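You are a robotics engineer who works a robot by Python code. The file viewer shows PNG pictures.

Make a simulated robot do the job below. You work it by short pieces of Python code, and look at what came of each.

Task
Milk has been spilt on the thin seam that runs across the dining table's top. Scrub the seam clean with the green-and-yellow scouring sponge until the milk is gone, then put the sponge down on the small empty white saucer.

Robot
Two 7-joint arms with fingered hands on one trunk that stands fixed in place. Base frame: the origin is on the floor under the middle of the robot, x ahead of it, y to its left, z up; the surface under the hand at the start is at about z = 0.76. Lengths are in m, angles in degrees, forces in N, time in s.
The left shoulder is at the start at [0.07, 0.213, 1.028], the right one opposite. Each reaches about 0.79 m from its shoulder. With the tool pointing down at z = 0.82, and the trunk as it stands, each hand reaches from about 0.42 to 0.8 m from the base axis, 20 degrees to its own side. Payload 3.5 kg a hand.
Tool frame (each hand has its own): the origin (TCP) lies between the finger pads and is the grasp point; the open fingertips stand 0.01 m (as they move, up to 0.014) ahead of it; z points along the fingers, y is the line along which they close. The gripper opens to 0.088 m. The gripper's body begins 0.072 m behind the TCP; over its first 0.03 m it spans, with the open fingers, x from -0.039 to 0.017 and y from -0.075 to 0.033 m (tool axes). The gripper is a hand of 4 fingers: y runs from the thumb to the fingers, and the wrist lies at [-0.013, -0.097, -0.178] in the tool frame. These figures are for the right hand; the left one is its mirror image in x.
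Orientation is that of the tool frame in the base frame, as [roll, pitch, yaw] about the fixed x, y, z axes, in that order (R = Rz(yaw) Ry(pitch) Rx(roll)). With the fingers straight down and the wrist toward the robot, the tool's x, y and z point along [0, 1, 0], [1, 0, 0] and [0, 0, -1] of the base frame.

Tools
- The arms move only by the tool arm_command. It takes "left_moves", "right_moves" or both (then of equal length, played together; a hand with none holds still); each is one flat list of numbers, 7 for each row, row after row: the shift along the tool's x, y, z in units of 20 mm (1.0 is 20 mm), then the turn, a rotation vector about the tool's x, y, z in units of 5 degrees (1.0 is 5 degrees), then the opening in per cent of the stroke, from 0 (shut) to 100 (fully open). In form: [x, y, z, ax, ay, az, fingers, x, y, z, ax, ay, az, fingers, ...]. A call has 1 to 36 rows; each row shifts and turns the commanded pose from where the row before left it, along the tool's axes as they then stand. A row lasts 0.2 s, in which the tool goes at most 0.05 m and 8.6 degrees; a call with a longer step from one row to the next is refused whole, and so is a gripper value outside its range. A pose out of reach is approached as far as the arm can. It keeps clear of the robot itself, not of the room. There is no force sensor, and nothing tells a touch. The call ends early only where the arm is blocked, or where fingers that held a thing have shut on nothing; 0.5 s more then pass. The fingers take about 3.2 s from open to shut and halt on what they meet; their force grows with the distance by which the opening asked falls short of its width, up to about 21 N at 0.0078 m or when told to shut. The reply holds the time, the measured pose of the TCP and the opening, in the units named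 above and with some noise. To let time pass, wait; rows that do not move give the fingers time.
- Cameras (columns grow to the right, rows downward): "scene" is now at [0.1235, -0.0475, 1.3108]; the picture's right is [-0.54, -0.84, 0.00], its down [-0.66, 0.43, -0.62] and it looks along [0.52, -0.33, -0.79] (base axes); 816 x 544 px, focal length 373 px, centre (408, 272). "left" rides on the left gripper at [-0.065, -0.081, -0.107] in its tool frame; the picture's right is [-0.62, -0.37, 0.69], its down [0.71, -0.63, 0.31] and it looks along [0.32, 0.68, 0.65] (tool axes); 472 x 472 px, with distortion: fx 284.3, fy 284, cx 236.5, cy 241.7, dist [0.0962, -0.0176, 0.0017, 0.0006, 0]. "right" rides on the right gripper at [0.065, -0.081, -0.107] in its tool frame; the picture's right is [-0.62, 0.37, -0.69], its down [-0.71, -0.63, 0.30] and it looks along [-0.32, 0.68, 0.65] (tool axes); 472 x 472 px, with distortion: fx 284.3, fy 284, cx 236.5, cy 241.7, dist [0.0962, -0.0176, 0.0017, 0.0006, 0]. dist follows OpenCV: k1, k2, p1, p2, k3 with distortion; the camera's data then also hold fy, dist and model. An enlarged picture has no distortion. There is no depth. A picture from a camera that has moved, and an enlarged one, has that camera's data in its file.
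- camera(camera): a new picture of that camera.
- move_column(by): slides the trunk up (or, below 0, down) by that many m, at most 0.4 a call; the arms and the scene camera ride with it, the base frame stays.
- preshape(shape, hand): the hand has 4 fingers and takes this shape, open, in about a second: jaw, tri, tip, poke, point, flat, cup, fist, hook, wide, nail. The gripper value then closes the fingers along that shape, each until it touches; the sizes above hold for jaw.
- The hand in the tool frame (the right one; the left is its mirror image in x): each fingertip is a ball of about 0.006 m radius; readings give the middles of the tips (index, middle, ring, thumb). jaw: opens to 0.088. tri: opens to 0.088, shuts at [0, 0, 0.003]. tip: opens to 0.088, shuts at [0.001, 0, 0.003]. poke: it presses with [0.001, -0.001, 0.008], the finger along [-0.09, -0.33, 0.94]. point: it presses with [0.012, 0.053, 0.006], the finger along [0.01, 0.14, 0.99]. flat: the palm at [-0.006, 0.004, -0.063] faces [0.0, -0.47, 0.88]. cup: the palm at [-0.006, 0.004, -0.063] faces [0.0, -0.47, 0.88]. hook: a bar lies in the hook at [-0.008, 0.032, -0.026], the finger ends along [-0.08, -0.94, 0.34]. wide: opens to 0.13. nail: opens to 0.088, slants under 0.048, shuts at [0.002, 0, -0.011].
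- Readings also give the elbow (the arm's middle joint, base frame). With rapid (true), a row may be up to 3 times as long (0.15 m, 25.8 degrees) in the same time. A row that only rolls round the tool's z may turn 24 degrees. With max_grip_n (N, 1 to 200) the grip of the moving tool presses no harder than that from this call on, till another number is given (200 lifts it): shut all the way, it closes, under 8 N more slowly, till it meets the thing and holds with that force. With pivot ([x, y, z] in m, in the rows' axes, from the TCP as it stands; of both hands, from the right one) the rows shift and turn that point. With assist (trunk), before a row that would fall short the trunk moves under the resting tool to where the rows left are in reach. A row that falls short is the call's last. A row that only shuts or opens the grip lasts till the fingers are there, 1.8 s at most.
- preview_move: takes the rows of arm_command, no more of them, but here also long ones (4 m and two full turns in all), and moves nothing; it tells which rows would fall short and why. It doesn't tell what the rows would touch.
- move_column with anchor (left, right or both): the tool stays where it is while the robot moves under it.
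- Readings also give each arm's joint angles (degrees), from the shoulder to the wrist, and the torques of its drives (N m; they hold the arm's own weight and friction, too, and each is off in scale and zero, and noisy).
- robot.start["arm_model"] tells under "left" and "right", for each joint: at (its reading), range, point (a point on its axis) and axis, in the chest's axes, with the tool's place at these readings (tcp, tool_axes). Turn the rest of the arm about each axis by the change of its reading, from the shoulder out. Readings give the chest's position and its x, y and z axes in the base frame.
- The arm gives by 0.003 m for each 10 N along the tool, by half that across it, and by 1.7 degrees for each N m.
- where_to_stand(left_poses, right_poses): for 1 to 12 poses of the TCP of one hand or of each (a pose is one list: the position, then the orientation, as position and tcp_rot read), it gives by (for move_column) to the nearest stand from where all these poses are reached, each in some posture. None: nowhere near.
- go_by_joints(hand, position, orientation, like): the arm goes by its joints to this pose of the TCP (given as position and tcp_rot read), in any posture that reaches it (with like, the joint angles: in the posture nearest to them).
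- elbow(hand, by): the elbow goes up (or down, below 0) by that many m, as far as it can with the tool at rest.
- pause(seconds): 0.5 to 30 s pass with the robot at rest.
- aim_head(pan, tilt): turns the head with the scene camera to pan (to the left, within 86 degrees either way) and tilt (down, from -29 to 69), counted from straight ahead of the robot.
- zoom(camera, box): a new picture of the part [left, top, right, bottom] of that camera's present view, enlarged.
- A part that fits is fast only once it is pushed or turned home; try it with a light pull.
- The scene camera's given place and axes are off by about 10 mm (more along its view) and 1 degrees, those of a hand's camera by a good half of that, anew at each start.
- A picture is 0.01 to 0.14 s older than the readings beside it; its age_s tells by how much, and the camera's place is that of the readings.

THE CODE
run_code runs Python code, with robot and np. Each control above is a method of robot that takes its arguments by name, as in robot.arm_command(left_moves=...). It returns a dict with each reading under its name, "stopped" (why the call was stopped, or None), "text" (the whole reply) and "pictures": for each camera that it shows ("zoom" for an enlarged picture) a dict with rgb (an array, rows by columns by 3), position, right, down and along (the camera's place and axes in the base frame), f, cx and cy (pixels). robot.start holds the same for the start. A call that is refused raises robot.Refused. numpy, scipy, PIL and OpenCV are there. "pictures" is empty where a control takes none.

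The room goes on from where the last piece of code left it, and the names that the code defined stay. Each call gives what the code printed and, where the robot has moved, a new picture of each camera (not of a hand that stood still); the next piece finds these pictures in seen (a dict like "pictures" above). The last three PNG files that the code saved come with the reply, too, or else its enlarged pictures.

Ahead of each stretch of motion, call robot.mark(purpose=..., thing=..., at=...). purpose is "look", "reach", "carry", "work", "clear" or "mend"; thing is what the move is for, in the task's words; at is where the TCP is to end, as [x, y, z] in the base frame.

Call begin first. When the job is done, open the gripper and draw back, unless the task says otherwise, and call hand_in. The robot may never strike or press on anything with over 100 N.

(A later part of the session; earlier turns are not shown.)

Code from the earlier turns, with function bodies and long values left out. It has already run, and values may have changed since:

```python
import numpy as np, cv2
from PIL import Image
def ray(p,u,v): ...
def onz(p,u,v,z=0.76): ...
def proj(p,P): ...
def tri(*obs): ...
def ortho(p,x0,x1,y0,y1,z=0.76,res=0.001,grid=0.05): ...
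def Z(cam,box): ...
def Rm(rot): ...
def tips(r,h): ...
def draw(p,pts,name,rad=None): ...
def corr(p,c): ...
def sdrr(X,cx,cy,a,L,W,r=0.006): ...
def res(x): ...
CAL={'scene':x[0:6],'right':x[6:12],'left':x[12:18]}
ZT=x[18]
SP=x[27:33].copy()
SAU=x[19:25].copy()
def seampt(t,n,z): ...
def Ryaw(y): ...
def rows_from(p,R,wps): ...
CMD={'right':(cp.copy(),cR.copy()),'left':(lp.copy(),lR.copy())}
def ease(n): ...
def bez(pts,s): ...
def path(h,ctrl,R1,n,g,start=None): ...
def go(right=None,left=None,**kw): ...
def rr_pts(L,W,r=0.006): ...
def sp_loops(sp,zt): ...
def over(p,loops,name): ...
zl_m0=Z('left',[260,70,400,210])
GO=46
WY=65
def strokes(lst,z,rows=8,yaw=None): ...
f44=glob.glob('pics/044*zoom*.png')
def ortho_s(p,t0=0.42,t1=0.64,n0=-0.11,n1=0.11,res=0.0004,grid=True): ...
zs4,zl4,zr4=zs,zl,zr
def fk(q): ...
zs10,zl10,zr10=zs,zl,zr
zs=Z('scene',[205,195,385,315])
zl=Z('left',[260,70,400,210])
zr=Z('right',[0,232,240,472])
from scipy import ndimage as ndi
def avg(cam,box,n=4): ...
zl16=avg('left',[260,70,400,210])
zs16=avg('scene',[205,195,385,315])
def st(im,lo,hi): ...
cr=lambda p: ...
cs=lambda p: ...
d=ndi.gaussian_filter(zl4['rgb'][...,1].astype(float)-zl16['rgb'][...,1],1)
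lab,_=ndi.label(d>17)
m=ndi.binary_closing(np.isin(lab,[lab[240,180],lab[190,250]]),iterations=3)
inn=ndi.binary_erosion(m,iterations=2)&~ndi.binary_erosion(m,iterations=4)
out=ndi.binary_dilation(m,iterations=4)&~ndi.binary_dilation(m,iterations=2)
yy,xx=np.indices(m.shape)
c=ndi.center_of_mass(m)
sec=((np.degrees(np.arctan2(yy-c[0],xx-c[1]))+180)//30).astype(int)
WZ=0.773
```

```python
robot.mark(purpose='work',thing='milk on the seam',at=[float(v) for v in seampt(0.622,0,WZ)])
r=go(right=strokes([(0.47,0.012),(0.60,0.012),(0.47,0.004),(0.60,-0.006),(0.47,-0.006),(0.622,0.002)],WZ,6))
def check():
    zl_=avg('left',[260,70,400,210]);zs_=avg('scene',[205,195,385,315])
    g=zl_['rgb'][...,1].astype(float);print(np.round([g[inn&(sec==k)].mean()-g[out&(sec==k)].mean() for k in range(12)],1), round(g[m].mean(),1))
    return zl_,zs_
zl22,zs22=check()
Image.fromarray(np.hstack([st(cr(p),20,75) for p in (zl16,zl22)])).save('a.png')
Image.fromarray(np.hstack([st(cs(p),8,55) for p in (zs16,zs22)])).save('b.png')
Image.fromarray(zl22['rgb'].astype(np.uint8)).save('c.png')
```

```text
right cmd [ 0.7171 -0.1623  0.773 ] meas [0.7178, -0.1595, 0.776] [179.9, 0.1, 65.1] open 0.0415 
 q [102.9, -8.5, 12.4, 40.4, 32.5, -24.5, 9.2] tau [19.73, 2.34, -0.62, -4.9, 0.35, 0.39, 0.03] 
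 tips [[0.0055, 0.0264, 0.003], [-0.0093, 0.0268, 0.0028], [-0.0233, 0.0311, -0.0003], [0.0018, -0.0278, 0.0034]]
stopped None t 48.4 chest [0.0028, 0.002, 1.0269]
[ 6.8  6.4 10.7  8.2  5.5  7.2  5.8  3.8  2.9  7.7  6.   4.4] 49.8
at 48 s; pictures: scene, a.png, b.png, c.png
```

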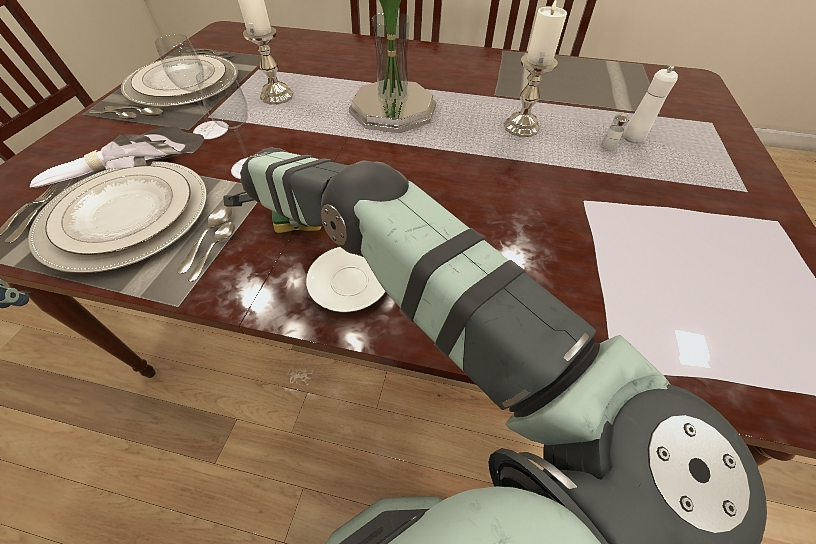

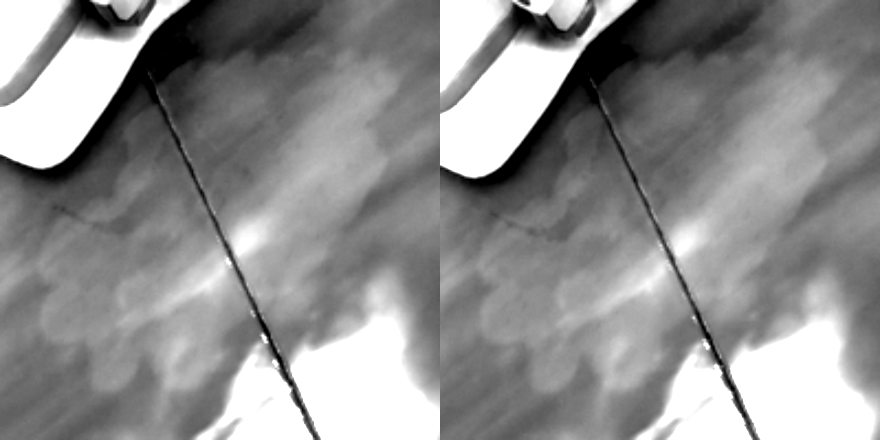

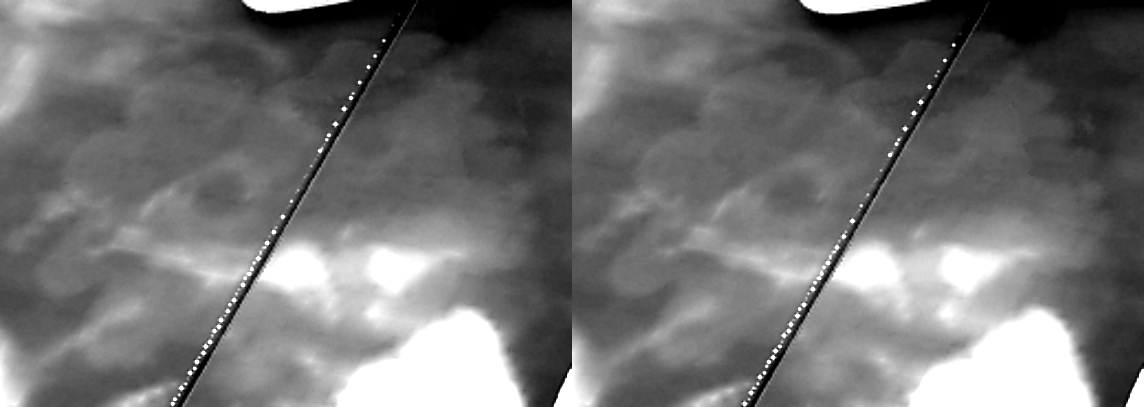

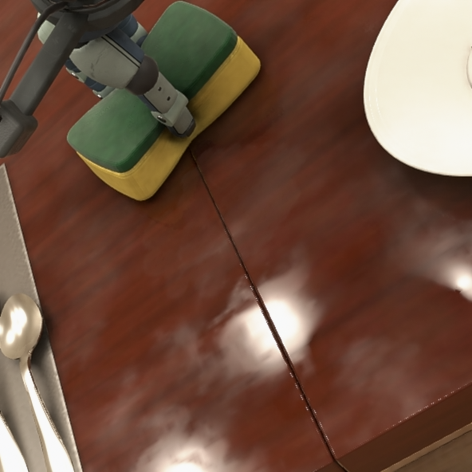

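```python
def lin(p):
    c=np.asarray(p['rgb'],float)/255;return np.where(c<0.04045,c/12.92,((c+0.055)/1.055)**2.4)
def dd(a,b,s,sig=1.2):
    d=ndi.gaussian_filter((lin(a)-lin(b))[...,1:].mean(-1),sig)[120:320,125:325]
    return np.clip(128+cv2.resize(d,None,fx=2.2,fy=2.2)/s*127,0,255).astype(np.uint8)
Image.fromarray(np.hstack([dd(zl4,zl10,0.05),dd(zl10,zl16,0.018),dd(zl16,zl22,0.006)])).save('a.png')
zr22=avg('right',[0,292,180,472],6)
Image.fromarray(np.hstack([zr22['rgb'].astype(np.uint8),np.dstack([st(zr22['rgb'],20,75)]*3)])).save('b.png')
zz=avg('scene',[240,222,330,282],6)
Image.fromarray(np.clip(zz['rgb']*2.5,0,255).astype(np.uint8)).save('c.png')
me=ndi.binary_erosion(m,iterations=4)
for p in (zl_m0,zl4,zl10,zl16,zl22): print(lin(p)[me].mean(0), lin(p)[330:400,90:150].mean((0,1)), lin(p)[inn].mean(0)-lin(p)[out].mean(0))
```

```text
[0.3257 0.2851 0.2343] [0.0733 0.0191 0.01  ] [0.0484 0.0545 0.0481]
[0.1464 0.0773 0.0515] [0.1133 0.0293 0.0154] [0.0617 0.0519 0.0379]
[0.1089 0.0431 0.0266] [0.116  0.03   0.0158] [0.0243 0.0194 0.0142]
[0.1064 0.0325 0.0181] [0.1315 0.034  0.0179] [0.0099 0.0065 0.0046]
[0.1077 0.0329 0.0183] [0.1344 0.0347 0.0183] [0.01   0.0067 0.0047]
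at 48 s; pictures: a.png, b.png, c.png
```

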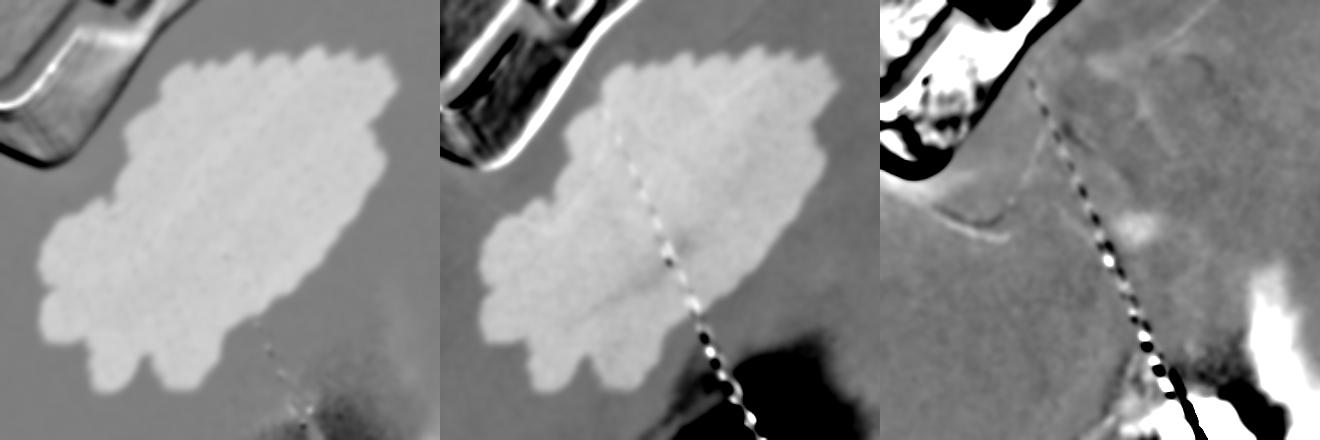

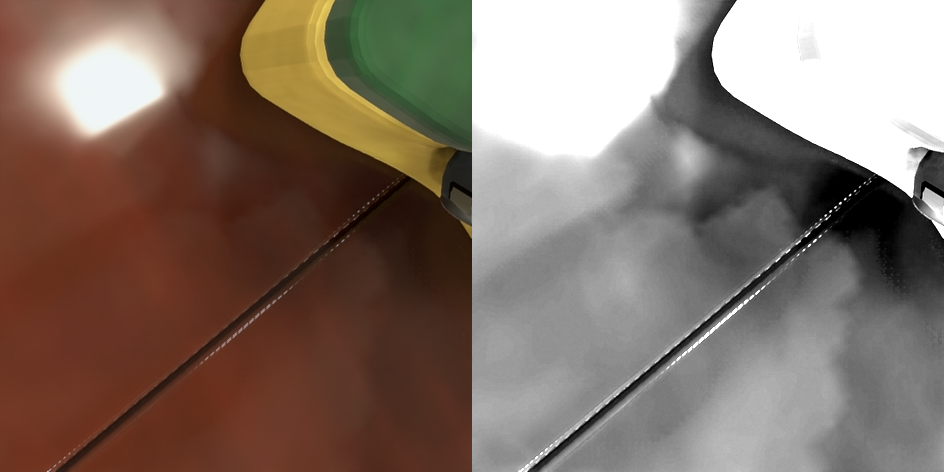

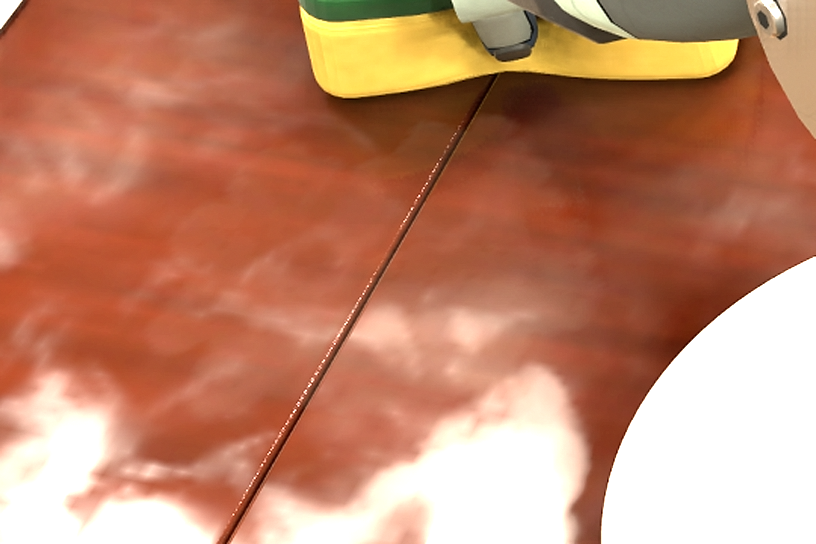

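```python
zs1={'rgb':np.array(Image.open(f44[0]).convert('RGB'))}
d=ndi.gaussian_filter((lin(zs4)-lin(zs16))[...,1],1)
lab,_=ndi.label(d>0.009);ms=ndi.binary_fill_holes(ndi.binary_closing(np.isin(lab,[lab[250,290],lab[250,400]]),iterations=4))
yy,xx=np.indices(ms.shape)
i2=ndi.binary_erosion(ms,iterations=2)&~ndi.binary_erosion(ms,iterations=5);o2=ndi.binary_dilation(ms,iterations=5)&~ndi.binary_dilation(ms,iterations=2)
for lo,hi in((200,230),(230,260),(260,285)):
    sel=(xx>420)&(yy>lo)&(yy<hi)
    for nm,p in (('1',zs1),('4',zs4),('10',zs10),('16',zs16),('22',zs22)):
        a,b=lin(p)[i2&sel].mean(0),lin(p)[o2&sel].mean(0)
        print(lo,nm,a,b,'step/illum',round((a[1]-b[1])/(b[0]-1.15*b[1]),2))
z_=Z('scene',[150,250,390,410]); z_=Z('right',[230,100,430,300])
```

```text
200 1 [0.0819 0.0477 0.0327] [0.0439 0.0121 0.0063] step/illum 1.19
200 4 [0.0449 0.0247 0.0166] [0.0238 0.0062 0.0031] step/illum 1.11
200 10 [0.0309 0.0127 0.0079] [0.022  0.0056 0.0027] step/illum 0.46
200 16 [0.0254 0.0076 0.0041] [0.0223 0.0056 0.0027] step/illum 0.13
200 22 [0.0245 0.0074 0.004 ] [0.0211 0.0053 0.0025] step/illum 0.14
230 1 [0.079  0.049  0.0339] [0.0394 0.0128 0.0073] step/illum 1.47
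230 4 [0.0497 0.027  0.0181] [0.028  0.0081 0.0044] step/illum 1.01
230 10 [0.0349 0.0139 0.0086] [0.0263 0.0073 0.0039] step/illum 0.37
230 16 [0.0288 0.0082 0.0045] [0.0256 0.0067 0.0036] step/illum 0.08
230 22 [0.0278 0.0079 0.0044] [0.025  0.0064 0.0034] step/illum 0.08
260 1 [0.0781 0.0532 0.0376] [0.0337 0.0131 0.0081] step/illum 2.15
260 4 [0.0506 0.0297 0.0207] [0.0269 0.0085 0.0051] step/illum 1.24
260 10 [0.0354 0.0162 0.0107] [0.0257 0.0078 0.0044] step/illum 0.5
260 16 [0.0296 0.0108 0.0069] [0.0254 0.0074 0.0043] step/illum 0.2
260 22 [0.029  0.0107 0.0068] [0.0253 0.0076 0.0044] step/illum 0.18
at 48 s; pictures: 092_zoom.png, 093_zoom.png
```

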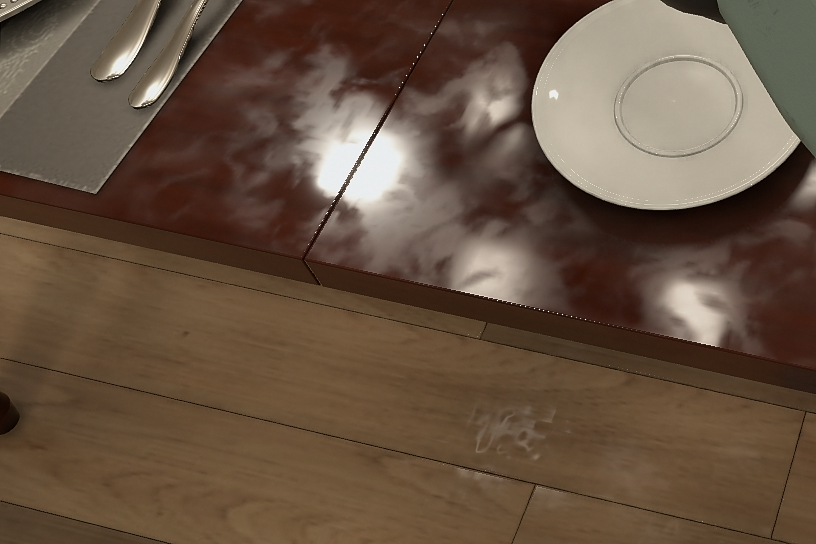

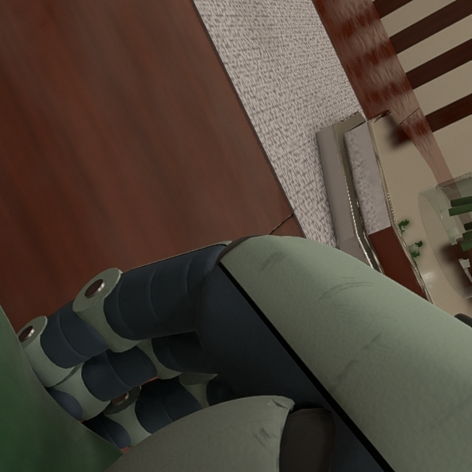

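```python
D=np.r_[SAU[:2],0]+0.003*Ryaw(WY)[:,0]
p0=CMD['right'][0]
w=path('right',[p0+[0,0,0.085],D+[0.01,0,0.865],D+[0,0,0.808]],Ryaw(WY),13,GO)
pv=robot.preview_move(right_moves=rows_from(*CMD['right'],w+[(D+[0,0,0.79],Ryaw(WY),GO),(D+[0,0,0.86],Ryaw(WY),GO),([0.45,-0.28,0.96],Ryaw(75),GO)]))['text'];print(pv)
if 'every row' in pv:
    robot.mark(purpose='carry',thing='sponge to the small white saucer',at=[float(D[0]),float(D[1]),0.792])
    r=go(right=w)
    zs=Z('scene',[225,195,405,315]); zl=Z('left',[300,0,472,172]); zr=Z('right',[20,152,340,472])
```

```text
every row is in reach
right fingertips at the last pose, as now bent (base frame): [[0.476, -0.281, 0.958], [0.472, -0.294, 0.958], [0.473, -0.309, 0.961], [0.423, -0.271, 0.958]]
right cmd [ 0.5158 -0.1764  0.808 ] meas [0.5147, -0.1749, 0.8082] [179.8, 0.1, 64.9] open 0.0421 
 q [136.8, 4.6, 26.0, 115.5, 41.7, 8.6, 29.7] tau [15.65, 1.05, 1.09, -3.83, 0.33, 0.21, -0.02] 
 tips [[0.0042, 0.0285, 0.0046], [-0.0092, 0.0283, 0.004], [-0.0238, 0.0324, 0.0012], [0.0001, -0.0266, 0.0025]]
stopped None t 51.5 chest [0.003, 0.0009, 1.0283]
at 51 s; pictures: scene, right, 096_zoom.png, 097_zoom.png, 098_zoom.png
```

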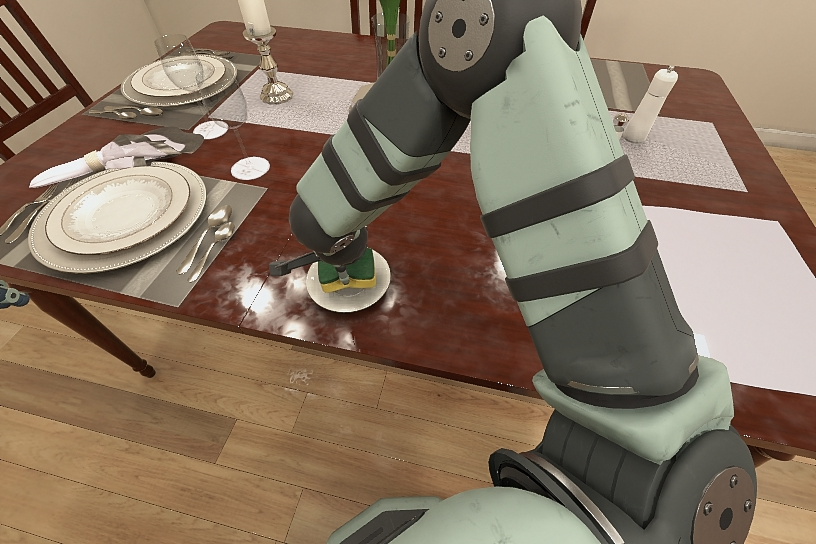

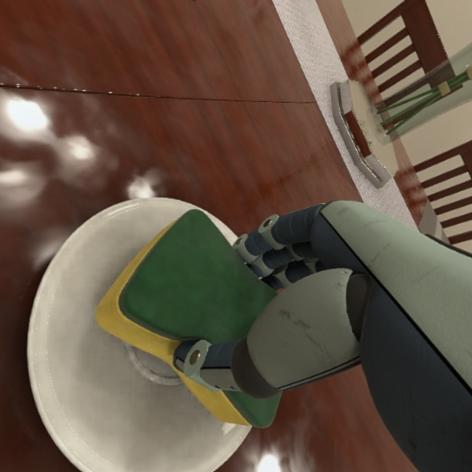

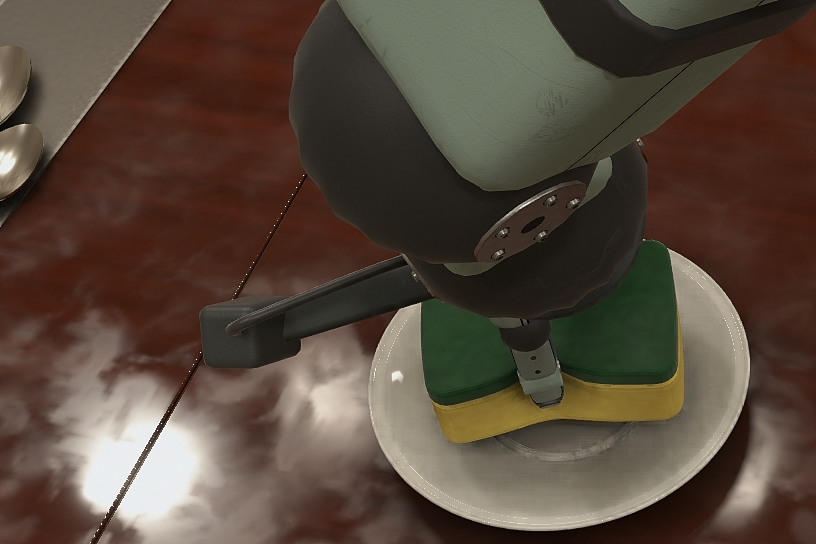

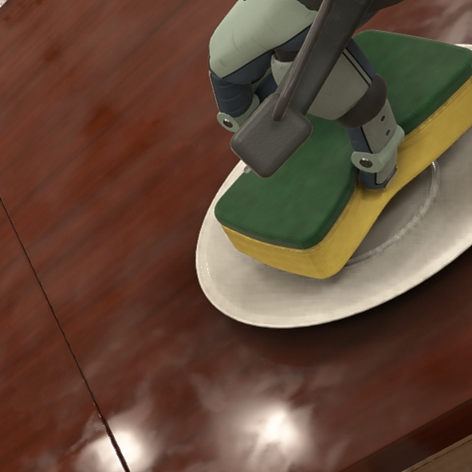

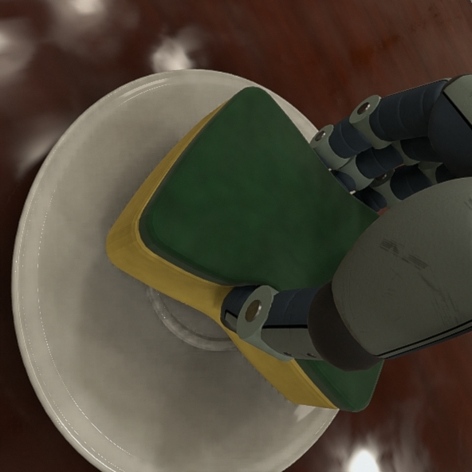

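```python
print(tri((corr(zs,CAL['scene']),452,441),(corr(zl,CAL['left']),328,278),(corr(zr,CAL['right']),108,256)))
a=np.linspace(0,2*np.pi,60)
circ=lambda R,h:np.c_[SAU[0]+R*np.cos(a),SAU[1]+R*np.sin(a),np.full(60,ZT+h)]
c=np.array(r['right_position'])+Ryaw(WY)@[-0.003,0.001,0]
spn=np.r_[c[:2],np.radians(WY-90),SP[3:]]
over(corr(zr,CAL['right']),[circ(SAU[2],SAU[3]),circ(SAU[4],SAU[5])]+sp_loops(spn,c[2]-0.0225),'a.png')
over(corr(zl,CAL['left']),[circ(SAU[2],SAU[3]),circ(SAU[4],SAU[5])]+sp_loops(spn,c[2]-0.0225),'b.png')
over(Z('right',[0,0,200,200]),[],'c.png')
```

```text
(array([ 0.5013, -0.1271,  0.7859]), [0.0006405732881482907, 0.0015575448567224273, 0.0014813674109004824])
at 51 s; pictures: a.png, b.png, c.png
```

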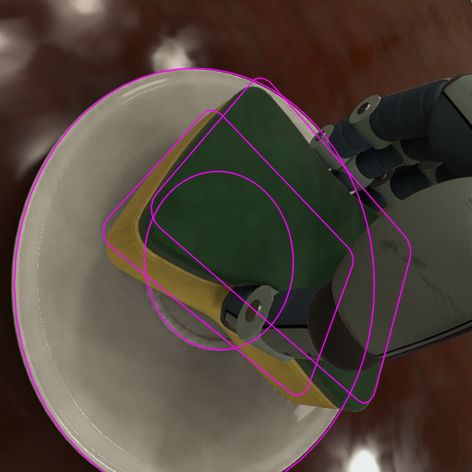

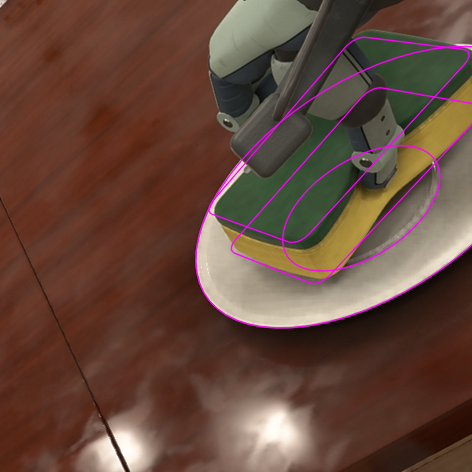

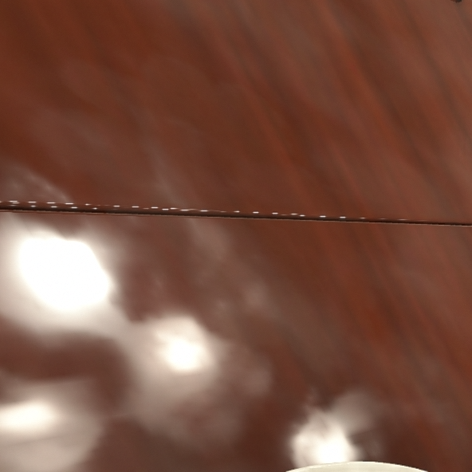

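```python
E=D+[0.001,-0.001,0.7915]
robot.mark(purpose='carry',thing='sponge to the small white saucer',at=[float(v) for v in E])
r=go(right=path('right',[E],Ryaw(WY),4,GO))
robot.mark(purpose='clear',thing='sponge on the saucer',at=[0.45,-0.30,0.96])
r=go(right=[(E,Ryaw(WY),95)])
zs=Z('scene',[280,230,415,320]); zr=Z('right',[20,152,340,472])
```

```text
right cmd [ 0.5168 -0.1774  0.7915] meas [0.5145, -0.1763, 0.7929] [179.8, 0.1, 64.9] open 0.0423 
 q [134.1, 4.3, 25.1, 114.8, 41.1, 10.9, 29.9] tau [16.03, 0.54, 1.49, -2.93, 0.37, 0.22, 0.07] 
 tips [[0.0042, 0.0285, 0.0046], [-0.0092, 0.0283, 0.004], [-0.0229, 0.0331, 0.0], [0.0001, -0.0266, 0.0025]]
stopped None t 52.8 chest [0.003, 0.0009, 1.0283]
right cmd [ 0.5168 -0.1774  0.7915] meas [0.5145, -0.1763, 0.7926] [179.8, 0.1, 64.9] open 0.0811 
 q [134.1, 4.3, 25.1, 114.9, 41.1, 10.8, 29.9] tau [16.42, 0.67, 1.45, -3.3, 0.42, 0.25, 0.07] 
 tips [[0.0046, 0.0485, 0.003], [-0.0094, 0.0484, 0.003], [-0.0232, 0.0479, 0.0004], [-0.0003, -0.0496, 0.0007]]
stopped None t 53.7 chest [0.0031, 0.0009, 1.0283]
at 54 s; pictures: scene, right, 103_zoom.png, 104_zoom.png
```

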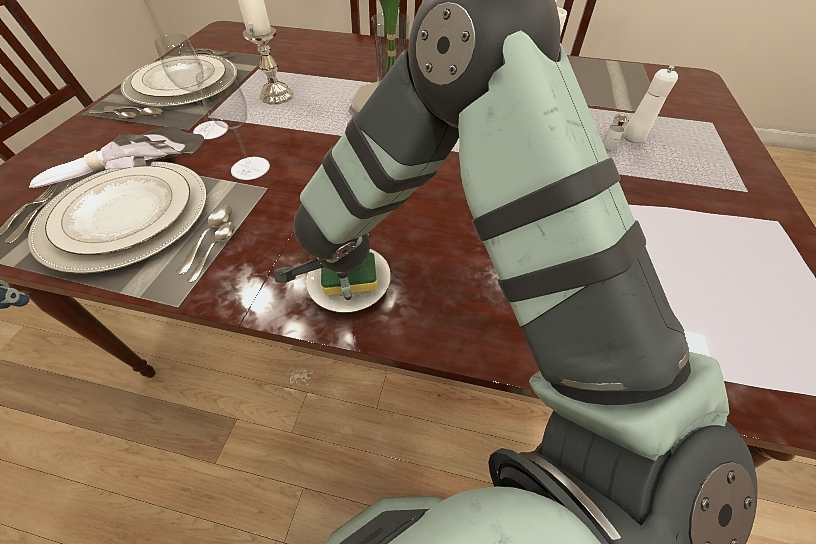

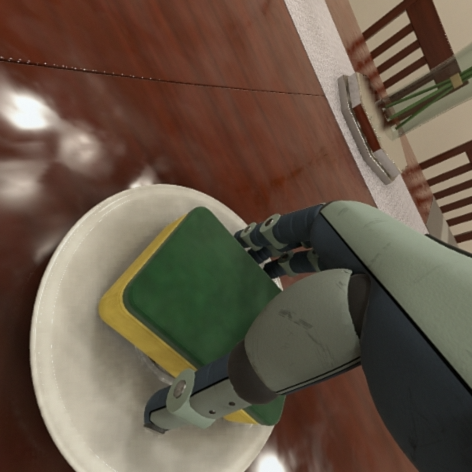

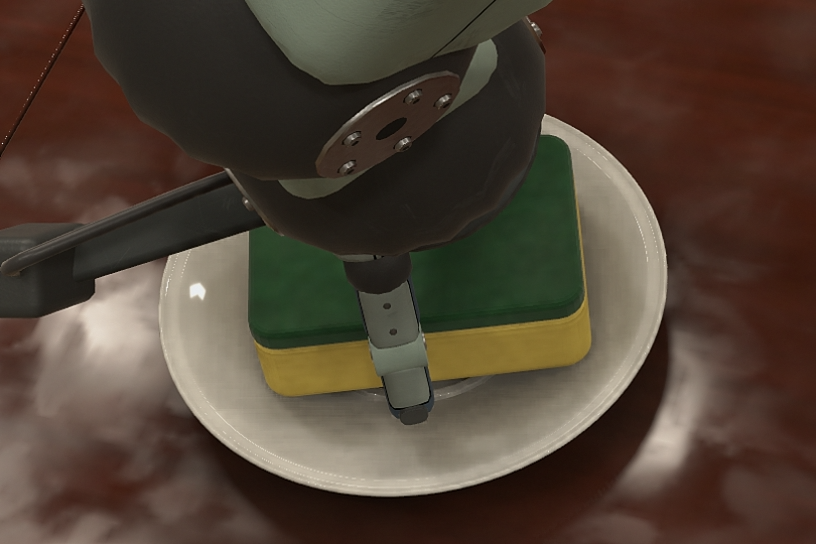

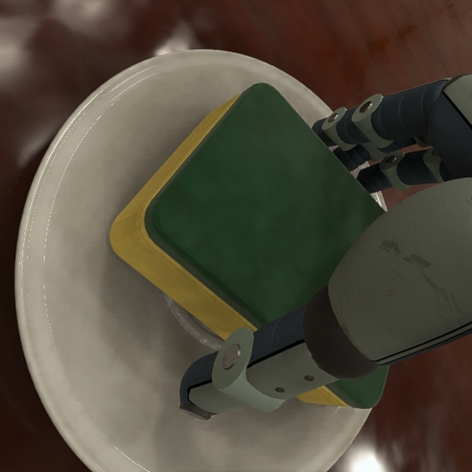

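```python
F=np.array([0.45,-0.30,0.96])
w=path('right',[E+[0,0,0.09],E+[0,0,0.15],F],Ryaw(WY),9,100)
pv=robot.preview_move(right_moves=rows_from(*CMD['right'],w))['text'];print(pv)
if 'every row' in pv:
    robot.mark(purpose='clear',thing='sponge on the saucer',at=[float(v) for v in F])
    r=go(right=w)
    zs=Z('scene',[205,180,415,320]); zs2=Z('scene',[240,125,390,225]); zl=Z('left',[252,0,472,220])
```

```text
every row is in reach
right fingertips at the last pose, as now bent (base frame): [[0.495, -0.315, 0.958], [0.489, -0.327, 0.958], [0.483, -0.34, 0.96], [0.405, -0.278, 0.96]]
right cmd [ 0.45 -0.3   0.96] meas [0.4491, -0.2983, 0.961] [179.8, 0.0, 64.9] open 0.0818 
 q [169.7, 36.1, 24.1, 126.6, 57.2, -5.7, 2.1] tau [9.09, -5.08, 2.69, -4.76, 0.02, 0.25, 0.05] 
 tips [[0.0053, 0.047, 0.0034], [-0.0083, 0.0507, 0.0035], [-0.0243, 0.0495, 0.0011], [-0.0003, -0.0496, 0.0007]]
stopped None t 56.7 chest [0.0017, 0.0008, 1.0281]
at 58 s; pictures: scene, right, 108_zoom.png, 109_zoom.png, 110_zoom.png
```

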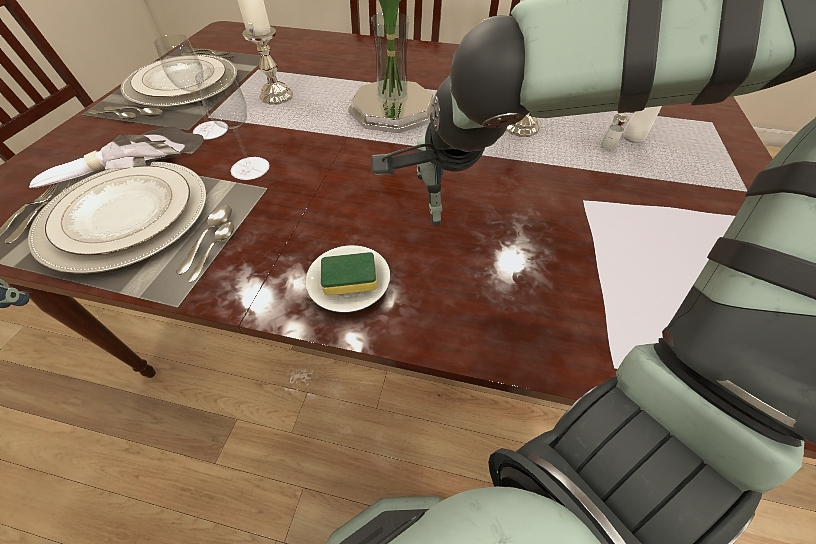

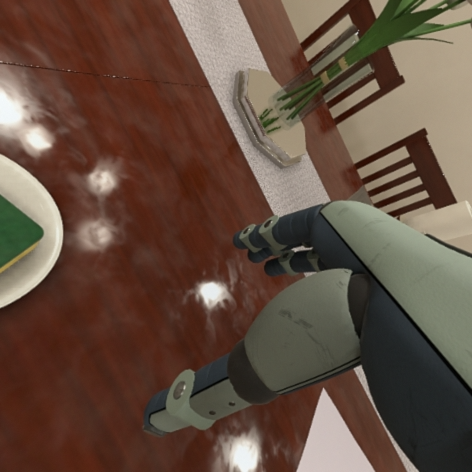

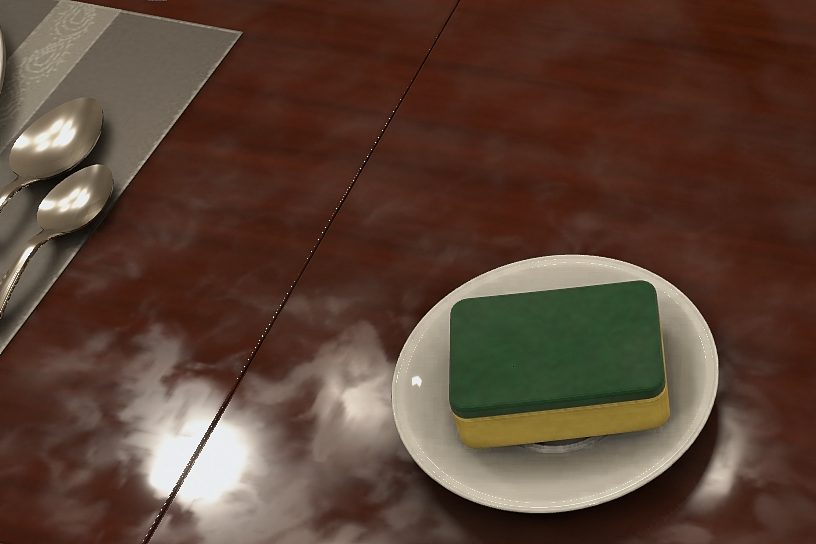

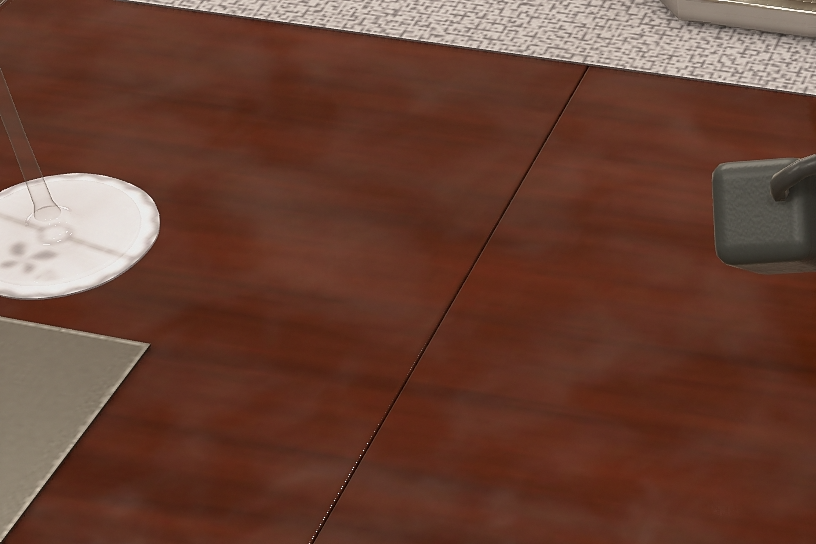

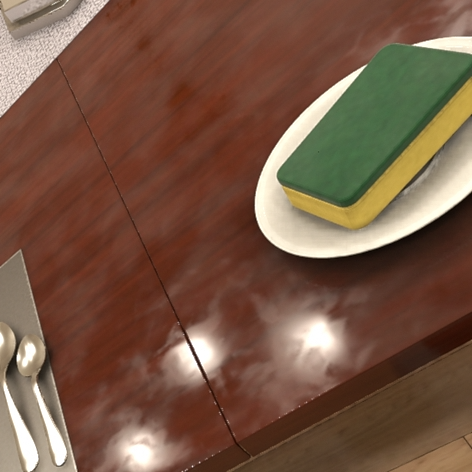

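Request:
hand_in()

```text
Handed in.
```

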